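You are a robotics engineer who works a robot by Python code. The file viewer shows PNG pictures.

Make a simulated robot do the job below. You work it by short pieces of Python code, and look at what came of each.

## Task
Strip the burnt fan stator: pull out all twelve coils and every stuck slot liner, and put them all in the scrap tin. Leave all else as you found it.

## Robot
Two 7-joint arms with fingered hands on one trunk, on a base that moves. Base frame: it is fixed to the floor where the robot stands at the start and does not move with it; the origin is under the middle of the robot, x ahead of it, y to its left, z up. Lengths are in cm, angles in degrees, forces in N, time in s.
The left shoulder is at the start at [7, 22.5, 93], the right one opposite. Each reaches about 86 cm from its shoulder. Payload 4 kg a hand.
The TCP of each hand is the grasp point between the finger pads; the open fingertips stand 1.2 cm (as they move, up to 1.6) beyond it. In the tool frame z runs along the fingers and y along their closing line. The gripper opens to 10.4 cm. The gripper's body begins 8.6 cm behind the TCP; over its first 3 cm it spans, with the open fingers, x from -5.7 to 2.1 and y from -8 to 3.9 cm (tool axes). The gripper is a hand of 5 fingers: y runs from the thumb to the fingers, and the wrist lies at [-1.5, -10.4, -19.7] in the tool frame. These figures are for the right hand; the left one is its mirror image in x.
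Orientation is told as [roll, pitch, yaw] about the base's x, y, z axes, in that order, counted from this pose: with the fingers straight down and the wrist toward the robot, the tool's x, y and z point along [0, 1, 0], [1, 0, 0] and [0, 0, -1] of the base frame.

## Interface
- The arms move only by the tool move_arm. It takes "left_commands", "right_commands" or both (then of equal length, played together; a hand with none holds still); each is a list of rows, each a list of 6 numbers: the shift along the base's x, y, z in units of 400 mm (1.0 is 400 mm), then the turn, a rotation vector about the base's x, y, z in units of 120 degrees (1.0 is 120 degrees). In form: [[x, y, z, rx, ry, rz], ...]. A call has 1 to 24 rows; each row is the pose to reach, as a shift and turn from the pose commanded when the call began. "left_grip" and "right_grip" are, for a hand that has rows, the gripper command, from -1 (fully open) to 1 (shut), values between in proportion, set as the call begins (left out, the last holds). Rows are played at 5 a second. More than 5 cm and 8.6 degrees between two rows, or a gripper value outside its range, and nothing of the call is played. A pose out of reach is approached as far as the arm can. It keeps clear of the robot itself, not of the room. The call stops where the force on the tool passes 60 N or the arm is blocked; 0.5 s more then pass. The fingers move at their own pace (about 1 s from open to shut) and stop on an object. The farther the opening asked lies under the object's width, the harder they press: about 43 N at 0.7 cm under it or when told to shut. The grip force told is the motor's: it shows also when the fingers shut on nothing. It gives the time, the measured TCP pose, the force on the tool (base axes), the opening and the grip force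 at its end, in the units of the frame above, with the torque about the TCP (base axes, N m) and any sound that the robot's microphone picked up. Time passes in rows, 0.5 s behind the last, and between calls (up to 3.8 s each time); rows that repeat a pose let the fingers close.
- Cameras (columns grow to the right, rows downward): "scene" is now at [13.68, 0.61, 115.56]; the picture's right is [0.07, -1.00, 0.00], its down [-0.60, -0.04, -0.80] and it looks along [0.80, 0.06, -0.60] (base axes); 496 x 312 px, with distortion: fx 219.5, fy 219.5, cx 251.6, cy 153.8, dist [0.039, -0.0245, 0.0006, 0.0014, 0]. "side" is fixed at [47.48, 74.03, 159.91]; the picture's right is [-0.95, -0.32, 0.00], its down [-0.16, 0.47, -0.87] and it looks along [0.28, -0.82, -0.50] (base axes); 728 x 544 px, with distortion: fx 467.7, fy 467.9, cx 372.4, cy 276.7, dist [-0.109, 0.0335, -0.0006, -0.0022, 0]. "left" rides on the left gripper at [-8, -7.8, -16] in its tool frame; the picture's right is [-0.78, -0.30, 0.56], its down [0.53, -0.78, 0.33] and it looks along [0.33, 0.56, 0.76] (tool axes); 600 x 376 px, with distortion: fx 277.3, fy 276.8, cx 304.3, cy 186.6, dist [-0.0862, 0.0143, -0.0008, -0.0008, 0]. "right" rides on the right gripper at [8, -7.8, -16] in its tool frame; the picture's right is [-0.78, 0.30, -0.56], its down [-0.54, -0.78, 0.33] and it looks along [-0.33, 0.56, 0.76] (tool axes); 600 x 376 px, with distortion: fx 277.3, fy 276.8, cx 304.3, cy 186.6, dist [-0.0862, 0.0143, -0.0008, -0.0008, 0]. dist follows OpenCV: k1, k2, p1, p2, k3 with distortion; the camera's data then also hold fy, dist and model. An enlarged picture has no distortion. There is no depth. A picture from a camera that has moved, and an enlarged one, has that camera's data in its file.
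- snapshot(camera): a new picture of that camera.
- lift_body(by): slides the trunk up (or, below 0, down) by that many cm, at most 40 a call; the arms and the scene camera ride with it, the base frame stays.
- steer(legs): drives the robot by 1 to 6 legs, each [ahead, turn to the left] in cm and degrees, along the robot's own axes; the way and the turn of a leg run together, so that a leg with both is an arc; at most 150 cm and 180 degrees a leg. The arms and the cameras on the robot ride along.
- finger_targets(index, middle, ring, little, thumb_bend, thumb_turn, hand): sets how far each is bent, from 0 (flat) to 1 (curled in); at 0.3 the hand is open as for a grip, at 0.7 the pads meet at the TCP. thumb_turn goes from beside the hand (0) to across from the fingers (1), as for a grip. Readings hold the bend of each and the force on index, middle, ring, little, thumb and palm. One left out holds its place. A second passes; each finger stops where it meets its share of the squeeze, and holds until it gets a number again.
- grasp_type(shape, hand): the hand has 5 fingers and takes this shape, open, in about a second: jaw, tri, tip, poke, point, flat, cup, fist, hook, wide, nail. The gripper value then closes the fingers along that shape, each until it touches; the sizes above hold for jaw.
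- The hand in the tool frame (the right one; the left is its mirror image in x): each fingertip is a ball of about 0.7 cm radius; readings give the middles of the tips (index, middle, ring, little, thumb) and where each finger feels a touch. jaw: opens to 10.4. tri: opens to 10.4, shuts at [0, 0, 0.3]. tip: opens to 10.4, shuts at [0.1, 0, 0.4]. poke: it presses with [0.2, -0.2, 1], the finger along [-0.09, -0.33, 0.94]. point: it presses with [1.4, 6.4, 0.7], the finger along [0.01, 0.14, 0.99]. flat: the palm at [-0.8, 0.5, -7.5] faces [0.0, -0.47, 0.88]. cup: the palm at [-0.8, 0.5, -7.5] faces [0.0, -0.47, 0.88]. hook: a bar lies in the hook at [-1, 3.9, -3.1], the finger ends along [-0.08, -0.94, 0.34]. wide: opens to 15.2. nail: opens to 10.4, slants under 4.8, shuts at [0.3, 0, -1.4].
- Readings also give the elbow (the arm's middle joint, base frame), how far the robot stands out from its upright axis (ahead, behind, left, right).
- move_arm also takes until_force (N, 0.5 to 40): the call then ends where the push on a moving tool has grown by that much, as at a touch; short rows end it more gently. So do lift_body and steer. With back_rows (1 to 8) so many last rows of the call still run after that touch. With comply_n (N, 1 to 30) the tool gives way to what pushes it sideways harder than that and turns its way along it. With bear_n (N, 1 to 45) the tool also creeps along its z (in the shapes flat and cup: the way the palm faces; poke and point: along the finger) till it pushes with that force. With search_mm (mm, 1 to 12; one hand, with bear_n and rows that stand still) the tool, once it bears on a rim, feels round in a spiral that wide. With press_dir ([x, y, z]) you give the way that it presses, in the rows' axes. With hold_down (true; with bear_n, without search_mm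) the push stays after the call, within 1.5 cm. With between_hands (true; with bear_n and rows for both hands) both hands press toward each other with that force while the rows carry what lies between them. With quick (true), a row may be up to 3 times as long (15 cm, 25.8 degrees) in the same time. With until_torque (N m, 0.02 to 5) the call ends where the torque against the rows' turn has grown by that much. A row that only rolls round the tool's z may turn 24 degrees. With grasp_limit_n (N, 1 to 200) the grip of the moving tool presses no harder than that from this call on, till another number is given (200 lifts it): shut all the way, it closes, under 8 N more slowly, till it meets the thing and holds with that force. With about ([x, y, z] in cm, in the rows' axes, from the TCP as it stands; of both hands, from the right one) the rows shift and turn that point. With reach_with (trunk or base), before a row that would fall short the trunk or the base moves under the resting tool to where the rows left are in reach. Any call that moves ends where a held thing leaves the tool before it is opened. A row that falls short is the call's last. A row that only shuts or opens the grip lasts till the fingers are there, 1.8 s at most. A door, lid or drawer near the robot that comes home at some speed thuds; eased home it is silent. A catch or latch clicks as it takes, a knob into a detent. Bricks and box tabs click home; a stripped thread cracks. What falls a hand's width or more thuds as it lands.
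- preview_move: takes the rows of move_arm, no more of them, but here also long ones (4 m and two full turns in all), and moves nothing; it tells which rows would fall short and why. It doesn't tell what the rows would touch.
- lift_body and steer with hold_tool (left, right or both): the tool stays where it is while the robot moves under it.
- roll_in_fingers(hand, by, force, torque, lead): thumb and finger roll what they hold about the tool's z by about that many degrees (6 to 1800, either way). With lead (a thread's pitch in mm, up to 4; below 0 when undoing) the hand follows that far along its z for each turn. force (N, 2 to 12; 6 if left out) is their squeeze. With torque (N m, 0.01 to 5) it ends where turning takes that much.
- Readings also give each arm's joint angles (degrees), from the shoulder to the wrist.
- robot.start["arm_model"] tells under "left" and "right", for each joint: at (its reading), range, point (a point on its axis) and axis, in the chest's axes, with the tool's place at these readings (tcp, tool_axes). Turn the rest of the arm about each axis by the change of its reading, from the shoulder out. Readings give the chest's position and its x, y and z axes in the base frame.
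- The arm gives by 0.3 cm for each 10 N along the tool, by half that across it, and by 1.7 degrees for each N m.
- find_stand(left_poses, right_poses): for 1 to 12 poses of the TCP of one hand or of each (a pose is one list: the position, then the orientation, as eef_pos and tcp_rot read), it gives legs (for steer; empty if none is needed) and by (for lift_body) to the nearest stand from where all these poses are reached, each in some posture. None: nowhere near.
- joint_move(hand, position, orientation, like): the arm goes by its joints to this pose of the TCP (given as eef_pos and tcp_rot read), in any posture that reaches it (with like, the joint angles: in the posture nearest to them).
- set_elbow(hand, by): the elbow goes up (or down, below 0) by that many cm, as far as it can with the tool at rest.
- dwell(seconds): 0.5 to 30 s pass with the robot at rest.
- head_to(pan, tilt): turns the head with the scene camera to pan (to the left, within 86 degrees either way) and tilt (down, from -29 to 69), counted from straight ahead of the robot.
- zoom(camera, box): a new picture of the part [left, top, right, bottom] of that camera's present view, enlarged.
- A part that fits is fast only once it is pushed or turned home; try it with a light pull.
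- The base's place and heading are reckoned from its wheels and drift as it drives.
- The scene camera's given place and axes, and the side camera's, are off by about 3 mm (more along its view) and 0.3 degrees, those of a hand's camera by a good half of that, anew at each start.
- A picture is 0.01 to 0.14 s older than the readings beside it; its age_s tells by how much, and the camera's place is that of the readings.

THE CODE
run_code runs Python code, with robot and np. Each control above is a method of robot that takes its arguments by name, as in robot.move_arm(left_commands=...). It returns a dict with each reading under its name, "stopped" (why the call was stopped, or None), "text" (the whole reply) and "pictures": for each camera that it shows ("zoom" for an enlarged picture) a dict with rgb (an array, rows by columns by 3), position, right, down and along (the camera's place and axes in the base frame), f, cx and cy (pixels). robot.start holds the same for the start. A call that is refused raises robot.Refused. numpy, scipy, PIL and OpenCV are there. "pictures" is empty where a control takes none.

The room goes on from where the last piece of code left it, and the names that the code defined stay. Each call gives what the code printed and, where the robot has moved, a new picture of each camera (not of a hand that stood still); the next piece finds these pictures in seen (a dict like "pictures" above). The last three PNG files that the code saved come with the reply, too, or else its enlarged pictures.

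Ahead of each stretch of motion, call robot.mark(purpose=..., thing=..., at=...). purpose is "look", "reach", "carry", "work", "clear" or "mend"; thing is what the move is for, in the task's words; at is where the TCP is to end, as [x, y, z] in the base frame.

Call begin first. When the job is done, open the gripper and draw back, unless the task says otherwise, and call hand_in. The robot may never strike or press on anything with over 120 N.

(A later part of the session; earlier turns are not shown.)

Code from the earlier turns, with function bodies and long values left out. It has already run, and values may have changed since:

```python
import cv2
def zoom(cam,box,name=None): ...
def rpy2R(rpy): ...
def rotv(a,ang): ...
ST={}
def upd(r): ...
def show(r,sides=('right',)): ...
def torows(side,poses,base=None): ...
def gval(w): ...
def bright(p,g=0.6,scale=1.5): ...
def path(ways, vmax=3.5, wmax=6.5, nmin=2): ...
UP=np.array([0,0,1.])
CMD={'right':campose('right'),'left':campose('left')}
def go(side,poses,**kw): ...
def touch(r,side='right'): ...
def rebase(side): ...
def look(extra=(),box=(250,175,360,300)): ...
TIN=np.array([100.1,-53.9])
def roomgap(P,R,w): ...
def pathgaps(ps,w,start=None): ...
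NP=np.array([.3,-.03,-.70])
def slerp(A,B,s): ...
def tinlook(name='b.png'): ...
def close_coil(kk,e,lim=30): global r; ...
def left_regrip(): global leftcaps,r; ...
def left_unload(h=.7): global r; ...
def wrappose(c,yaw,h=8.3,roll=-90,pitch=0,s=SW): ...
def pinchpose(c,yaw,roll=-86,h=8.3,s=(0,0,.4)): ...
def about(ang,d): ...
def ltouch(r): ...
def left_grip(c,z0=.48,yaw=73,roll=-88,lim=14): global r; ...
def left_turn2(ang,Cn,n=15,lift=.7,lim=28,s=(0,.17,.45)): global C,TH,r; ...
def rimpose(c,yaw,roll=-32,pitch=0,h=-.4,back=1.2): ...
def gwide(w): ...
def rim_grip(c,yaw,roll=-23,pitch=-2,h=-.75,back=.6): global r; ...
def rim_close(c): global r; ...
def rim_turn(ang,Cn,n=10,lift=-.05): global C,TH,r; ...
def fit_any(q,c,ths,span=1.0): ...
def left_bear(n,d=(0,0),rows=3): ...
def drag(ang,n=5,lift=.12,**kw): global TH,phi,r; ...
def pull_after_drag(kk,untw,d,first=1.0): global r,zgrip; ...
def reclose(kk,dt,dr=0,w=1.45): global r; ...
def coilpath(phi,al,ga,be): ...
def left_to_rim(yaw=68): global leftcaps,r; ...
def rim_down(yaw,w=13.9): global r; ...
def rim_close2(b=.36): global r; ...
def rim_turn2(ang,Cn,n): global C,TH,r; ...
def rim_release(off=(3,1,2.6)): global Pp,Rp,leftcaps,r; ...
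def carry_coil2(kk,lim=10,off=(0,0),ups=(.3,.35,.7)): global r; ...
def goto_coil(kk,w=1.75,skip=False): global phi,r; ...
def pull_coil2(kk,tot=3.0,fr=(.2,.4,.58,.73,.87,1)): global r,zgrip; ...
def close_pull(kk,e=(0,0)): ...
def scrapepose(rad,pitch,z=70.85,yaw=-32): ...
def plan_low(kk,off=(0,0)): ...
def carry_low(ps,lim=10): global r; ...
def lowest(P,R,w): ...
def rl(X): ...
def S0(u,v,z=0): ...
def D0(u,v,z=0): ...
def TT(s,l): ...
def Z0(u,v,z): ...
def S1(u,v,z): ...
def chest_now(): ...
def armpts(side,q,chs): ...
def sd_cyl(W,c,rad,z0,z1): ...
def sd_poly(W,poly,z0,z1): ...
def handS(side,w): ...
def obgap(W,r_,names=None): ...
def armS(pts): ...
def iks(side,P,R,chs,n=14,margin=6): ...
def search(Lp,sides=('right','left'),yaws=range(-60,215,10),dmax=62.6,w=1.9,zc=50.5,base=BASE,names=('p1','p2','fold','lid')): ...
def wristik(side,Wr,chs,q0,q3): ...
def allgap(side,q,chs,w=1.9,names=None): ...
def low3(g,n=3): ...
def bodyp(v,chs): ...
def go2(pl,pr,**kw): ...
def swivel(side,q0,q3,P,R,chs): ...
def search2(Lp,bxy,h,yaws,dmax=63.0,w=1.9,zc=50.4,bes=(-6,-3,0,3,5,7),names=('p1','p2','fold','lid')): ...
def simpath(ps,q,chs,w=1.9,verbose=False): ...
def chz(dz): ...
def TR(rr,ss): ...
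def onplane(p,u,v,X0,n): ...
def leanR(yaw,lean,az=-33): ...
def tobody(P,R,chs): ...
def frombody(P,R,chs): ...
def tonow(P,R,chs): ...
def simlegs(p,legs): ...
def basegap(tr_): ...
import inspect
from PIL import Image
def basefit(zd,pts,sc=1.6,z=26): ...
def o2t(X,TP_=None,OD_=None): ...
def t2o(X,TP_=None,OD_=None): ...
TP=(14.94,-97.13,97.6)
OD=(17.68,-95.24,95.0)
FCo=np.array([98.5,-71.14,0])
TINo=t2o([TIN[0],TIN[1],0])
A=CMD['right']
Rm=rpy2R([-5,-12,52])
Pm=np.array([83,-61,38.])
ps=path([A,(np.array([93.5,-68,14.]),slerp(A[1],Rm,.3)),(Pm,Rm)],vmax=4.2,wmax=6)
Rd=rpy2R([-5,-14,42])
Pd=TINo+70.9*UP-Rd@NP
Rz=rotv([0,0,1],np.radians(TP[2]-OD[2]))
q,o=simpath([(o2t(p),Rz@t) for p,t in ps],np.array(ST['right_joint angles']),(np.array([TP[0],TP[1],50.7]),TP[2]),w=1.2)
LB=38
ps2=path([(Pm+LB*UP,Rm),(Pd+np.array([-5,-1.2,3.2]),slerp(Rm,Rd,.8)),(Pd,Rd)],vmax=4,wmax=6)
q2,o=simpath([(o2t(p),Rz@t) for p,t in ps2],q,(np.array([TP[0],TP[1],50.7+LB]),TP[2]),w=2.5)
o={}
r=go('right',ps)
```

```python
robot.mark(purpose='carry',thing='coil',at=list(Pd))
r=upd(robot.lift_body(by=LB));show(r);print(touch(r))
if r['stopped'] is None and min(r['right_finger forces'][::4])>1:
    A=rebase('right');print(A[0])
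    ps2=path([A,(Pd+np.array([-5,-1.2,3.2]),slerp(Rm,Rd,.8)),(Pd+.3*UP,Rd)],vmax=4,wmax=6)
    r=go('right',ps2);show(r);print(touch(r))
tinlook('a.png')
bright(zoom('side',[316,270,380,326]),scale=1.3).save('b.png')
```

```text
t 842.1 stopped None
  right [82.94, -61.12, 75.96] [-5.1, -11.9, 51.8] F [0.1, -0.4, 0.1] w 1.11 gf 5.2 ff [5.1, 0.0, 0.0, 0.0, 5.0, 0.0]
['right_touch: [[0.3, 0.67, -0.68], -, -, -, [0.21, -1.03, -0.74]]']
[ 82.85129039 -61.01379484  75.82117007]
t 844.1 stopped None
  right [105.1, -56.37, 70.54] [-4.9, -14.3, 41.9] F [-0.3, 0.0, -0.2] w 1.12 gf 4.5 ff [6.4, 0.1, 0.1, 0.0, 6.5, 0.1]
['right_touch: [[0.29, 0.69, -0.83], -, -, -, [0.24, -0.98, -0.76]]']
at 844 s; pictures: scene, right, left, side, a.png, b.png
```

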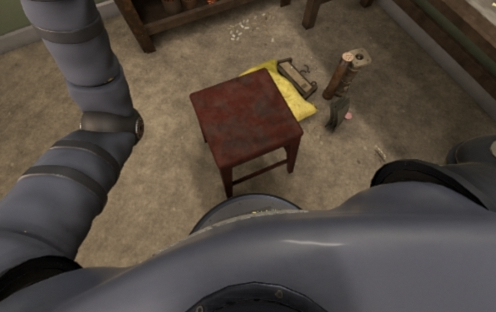

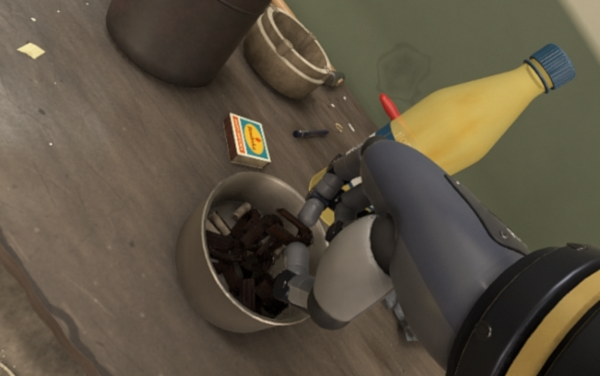

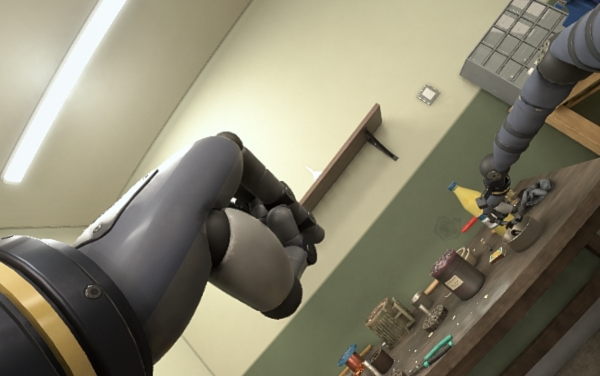

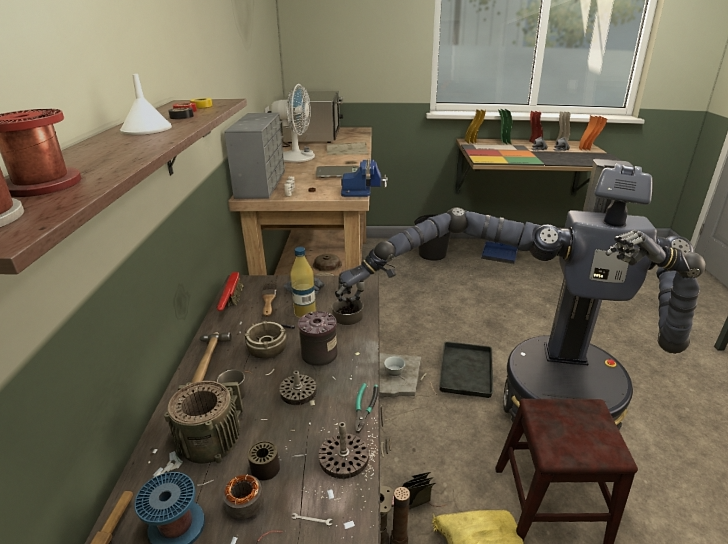

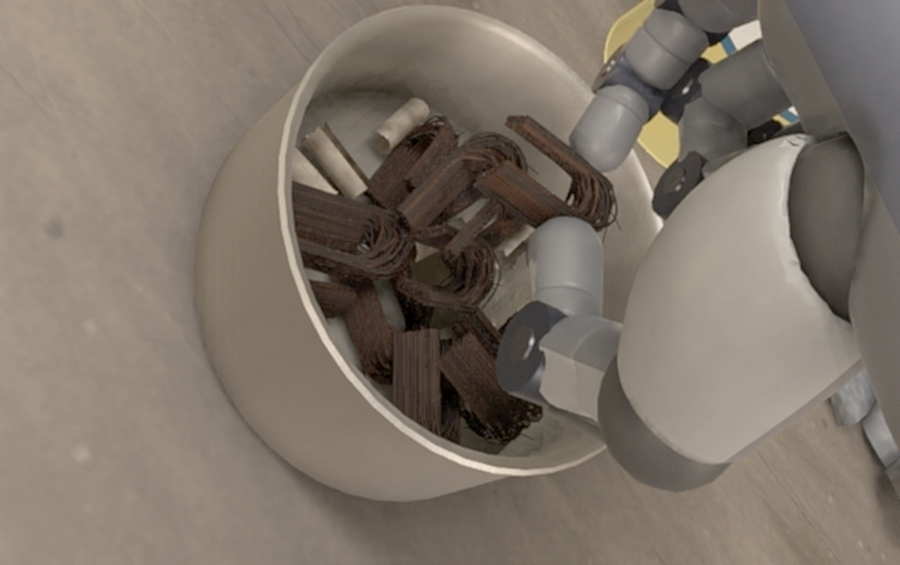

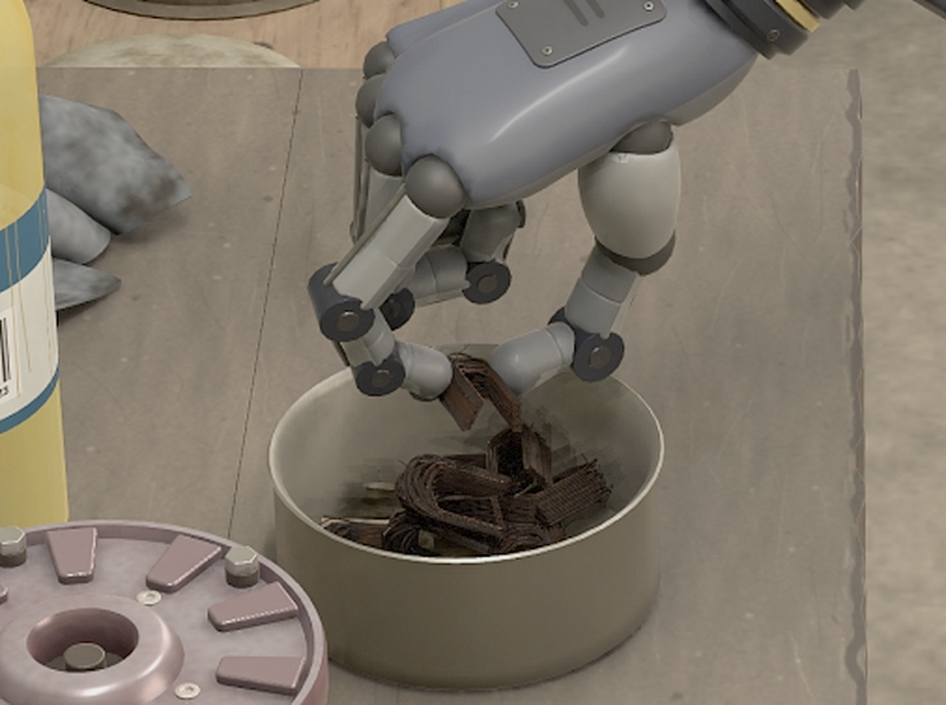

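```python
robot.mark(purpose='clear',thing='coil',at=list(CMD['right'][0]))
A=CMD['right']
r=go('right',[A]*3,grip=gval(2.7),grasp_limit_n=12);show(r);print(touch(r));print([l for l in r['text'].split('\n') if 'sound' in l or 'heard' in l])
tinlook('a.png')
bright(zoom('side',[316,270,380,326]),scale=1.3).save('b.png')
```

```text
t 845.7 stopped None
  right [105.12, -56.36, 70.54] [-4.9, -14.3, 41.9] F [0.0, 1.2, 0.6] w 2.62 gf 0.0 ff [0.0, 0.0, 0.0, 0.0, 0.0, 0.0]
['left_mean force: [0.04, 0.04, -0.1]', 'right_mean force: [0.41, -0.04, 0.01]']
[]
at 846 s; pictures: scene, right, side, a.png, b.png
```

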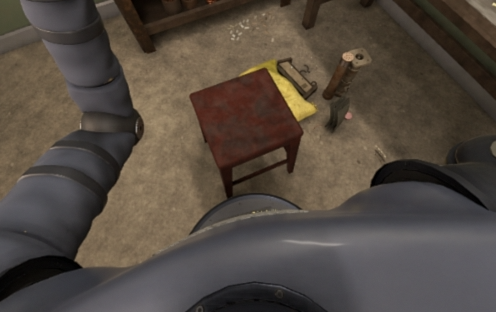

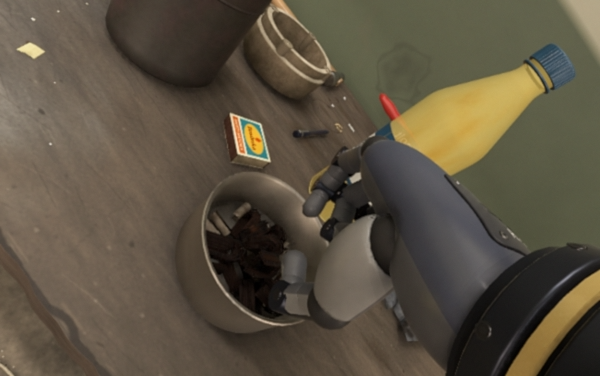

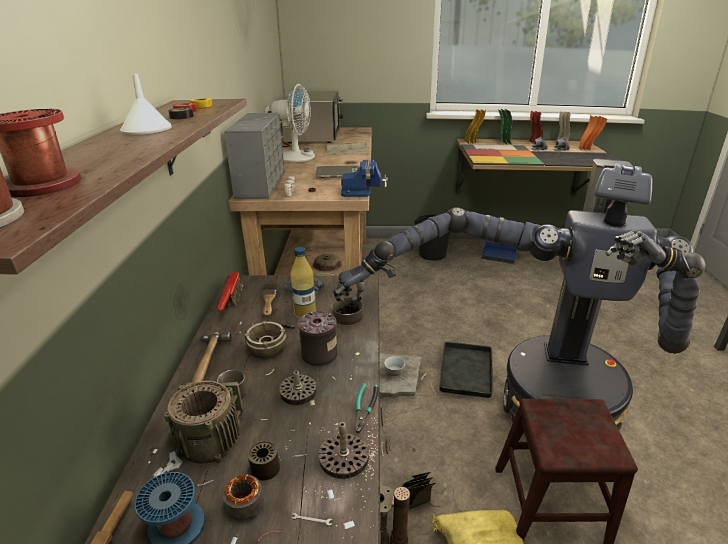

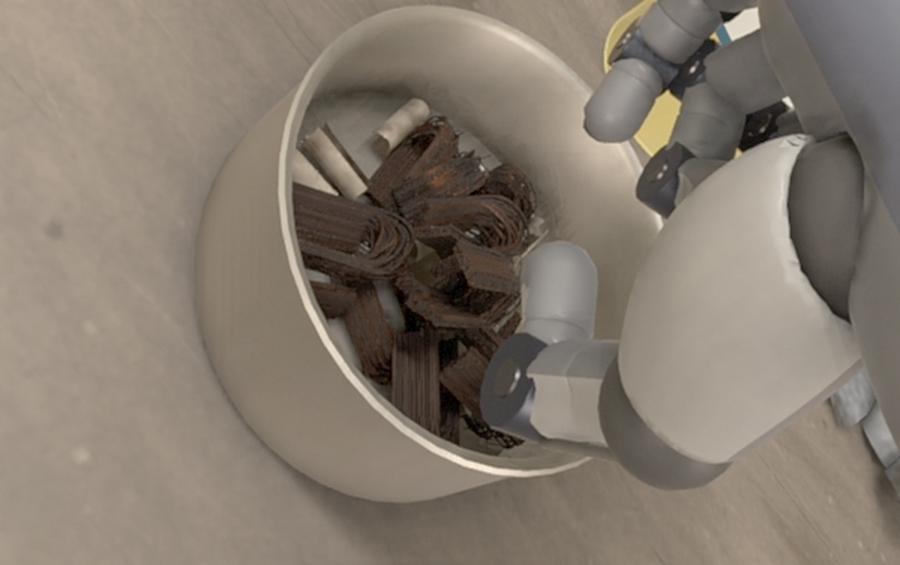

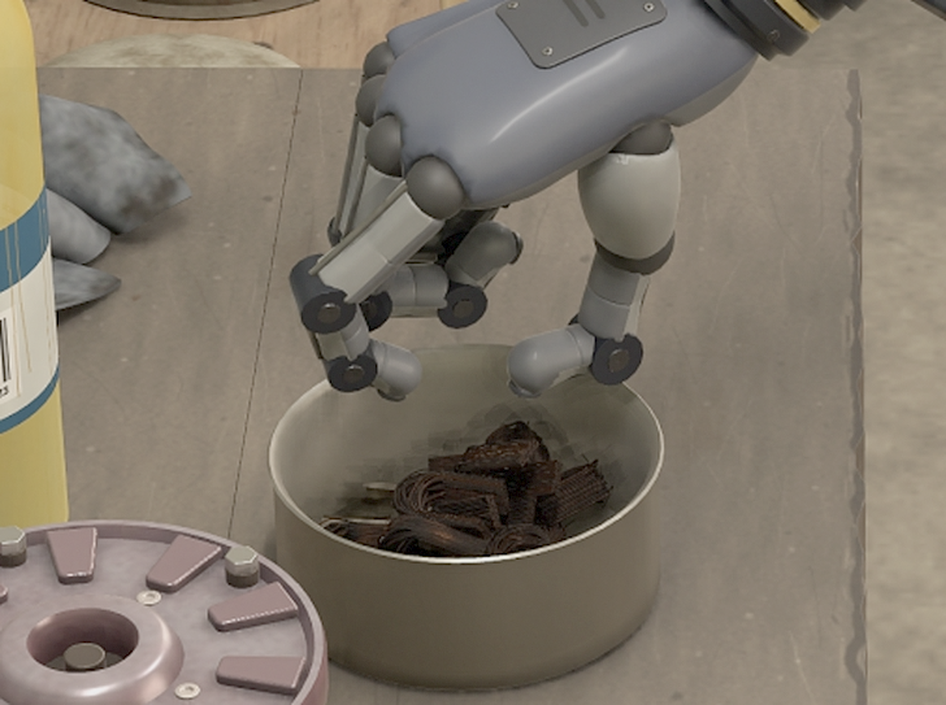

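```python
A=CMD['right']
Pu=A[0]+np.array([-1.5,-.5,7]);Pe=np.array([78,-68,84.])
Re=rpy2R([-4,-12,48])
ps=path([A,(Pu,A[1])],vmax=3,wmax=6)
ps3=path([(Pu,A[1]),(Pe,Re)],vmax=4.2,wmax=6)
print(robot.preview_move(right_commands=torows('right',ps+ps3,A))['text'])
robot.mark(purpose='clear',thing='scrap tin',at=list(Pe))
r=go('right',ps);show(r)
p=zoom('right',[130,215,290,345]);bright(p,g=.55,scale=1.8).save('a.png')
r=go('right',ps3,grip=-1,grasp_limit_n=200);show(r)
r=upd(robot.grasp_type(shape='jaw',hand='left'));show(r,('left','right'))
bright(zoom('side',[316,280,380,330]),scale=1.3).save('b.png')
bright(zoom('side',[310,410,380,485]),scale=1.5).save('c.png')
```

```text
every row is in reach
right fingertips at the last pose, as now bent (base frame): [[79.0, -66.7, 85.9], [77.6, -69.5, 88.8], [78.4, -70.9, 89.6], [79.0, -71.8, 90.3], [76.2, -69.6, 85.2]]
t 846.8 stopped None
  right [103.66, -56.7, 77.82] [-5.0, -14.3, 41.9] F [0.5, -1.3, 0.8] w 2.62 gf 0.2 ff [0.1, 0.1, 0.0, 0.0, 0.0, 0.0]
t 848.8 stopped None
  right [78.02, -67.96, 84.07] [-4.2, -12.2, 48.0] F [0.0, 0.1, 0.6] w 10.25 gf 0.2 ff [0.0, 0.0, 0.0, 0.0, 0.0, 0.0]
t 849.7 stopped None
  left [25.38, -53.43, 102.51] [41.9, -59.6, -30.0] F [-0.3, -0.3, 0.7] w 9.73 gf 0.1 ff [0.1, 0.0, 0.0, 0.0, 0.0, 0.0]
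  right [78.05, -67.91, 84.07] [-4.1, -12.0, 48.1] F [-0.2, -0.5, -0.3] w 10.25 gf 0.1 ff [0.0, 0.0, 0.0, 0.1, 0.0, 0.0]
at 850 s; pictures: scene, right, left, side, a.png, b.png, c.png
```

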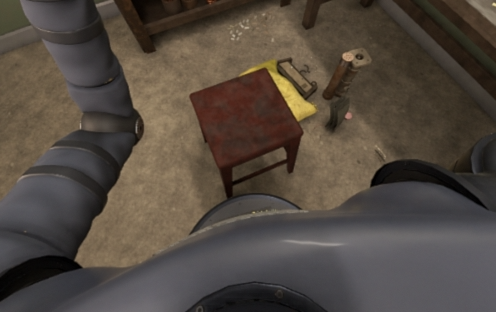

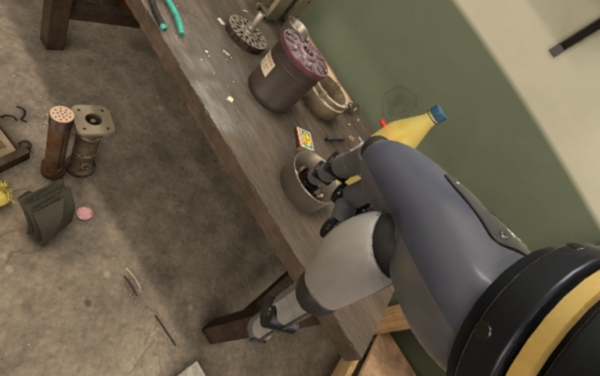

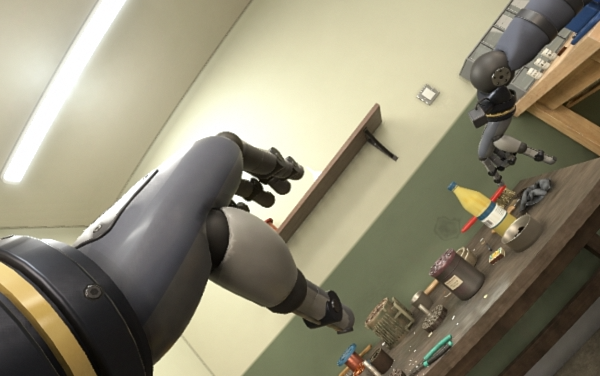

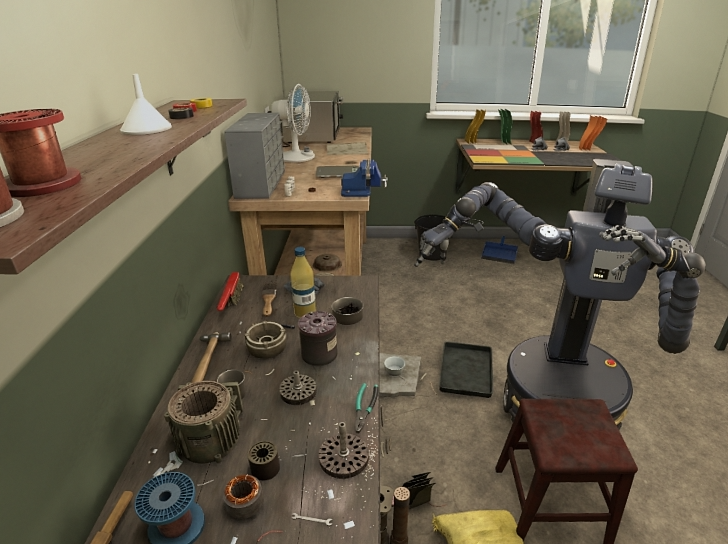

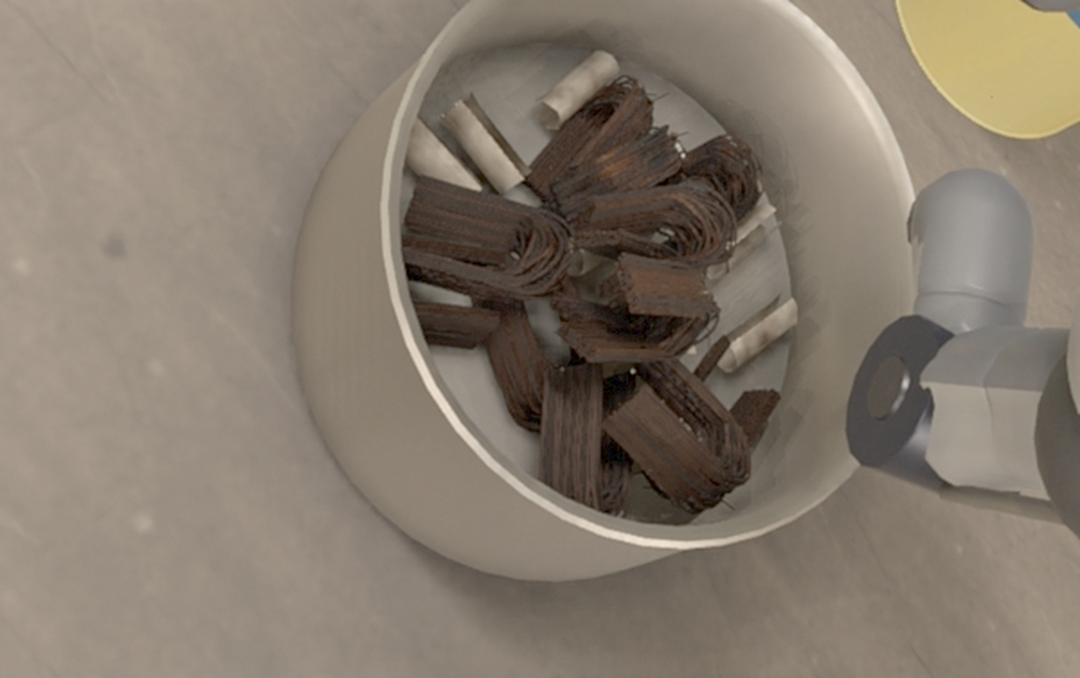

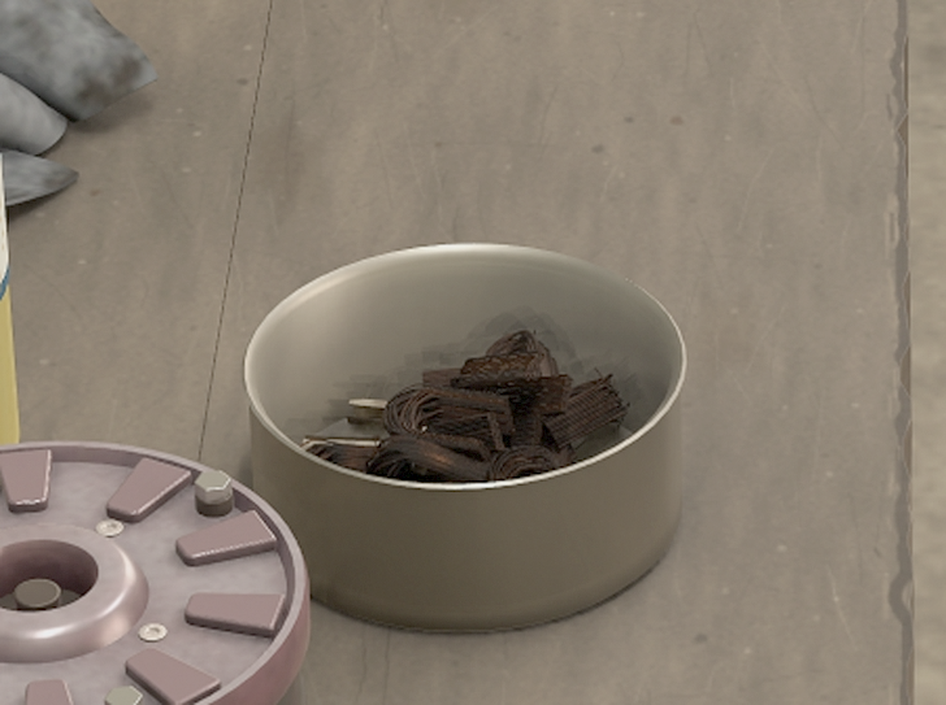

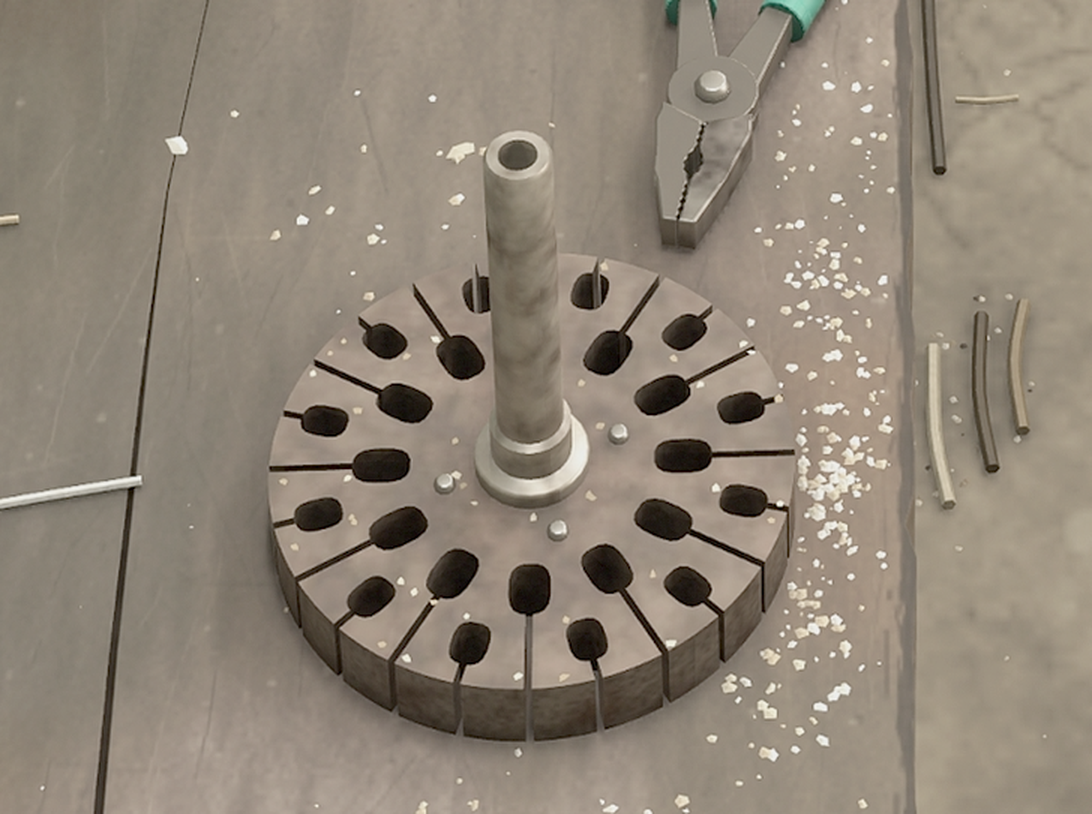

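```python
n=robot.snapshot(camera='side')['pictures']['side']['rgb'].astype(float);s0=robot.start['pictures']['side']['rgb'].astype(float)
n2=n*(s0[300:540,100:380].mean((0,1))/n[300:540,100:380].mean((0,1)))
d=cv2.GaussianBlur(np.abs(n2-s0).mean(2),(0,0),.8)
Image.fromarray(np.clip(d*6,0,255).astype(np.uint8)).resize((1456,1088)).save('a.png')
bright(zoom('side',[200,265,440,544]),scale=1.8).save('b.png')
```

```text
at 850 s; pictures: a.png, b.png
```

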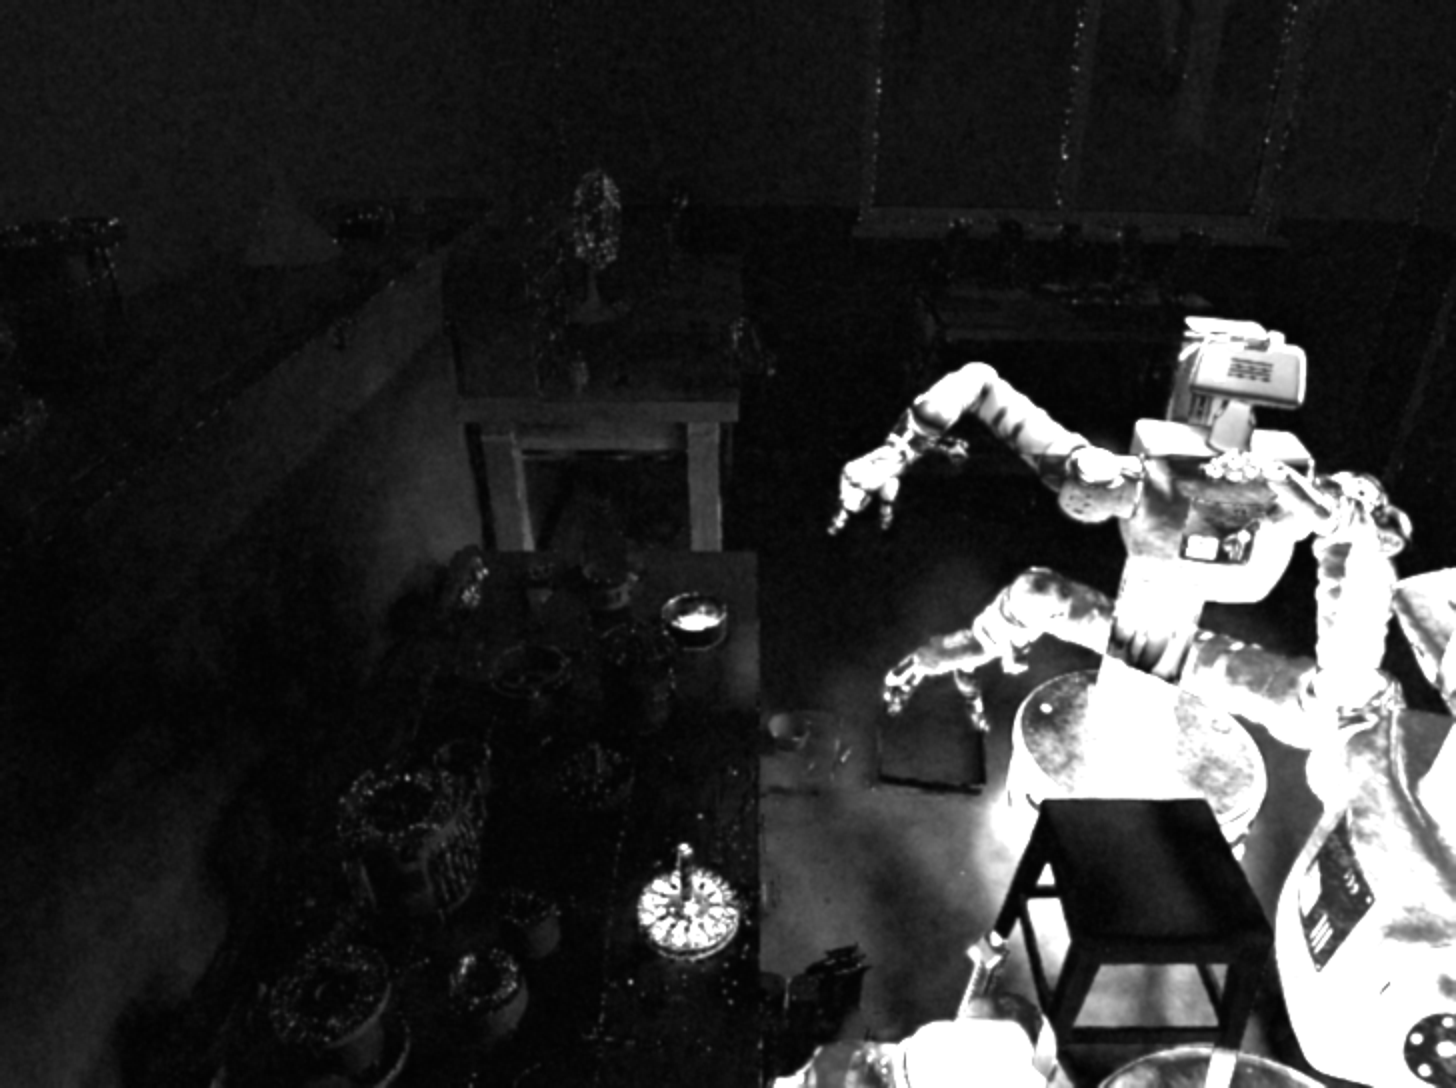

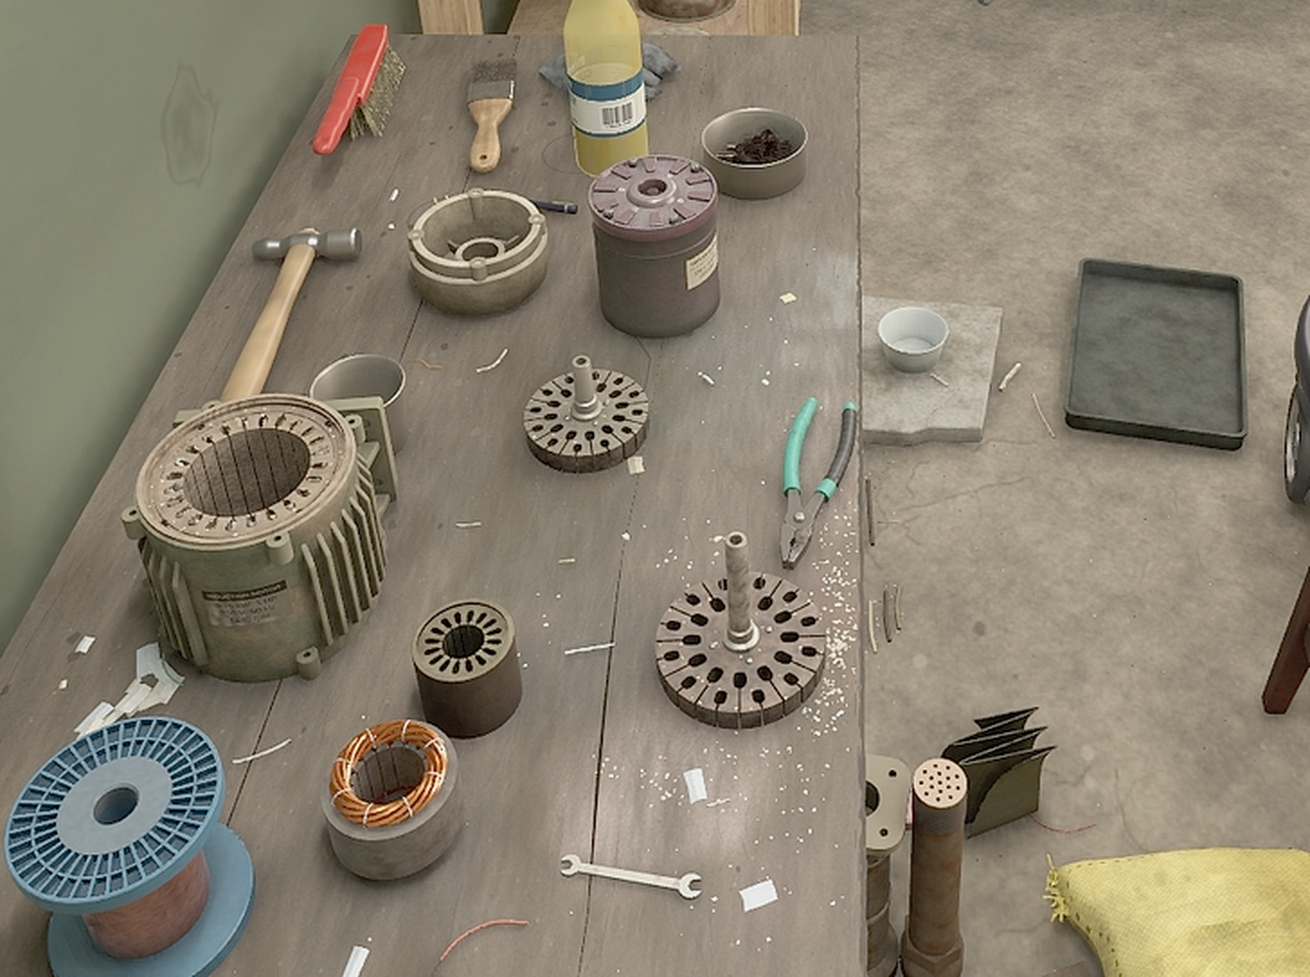

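Request:
hand_in()

```text
Handed in.
```

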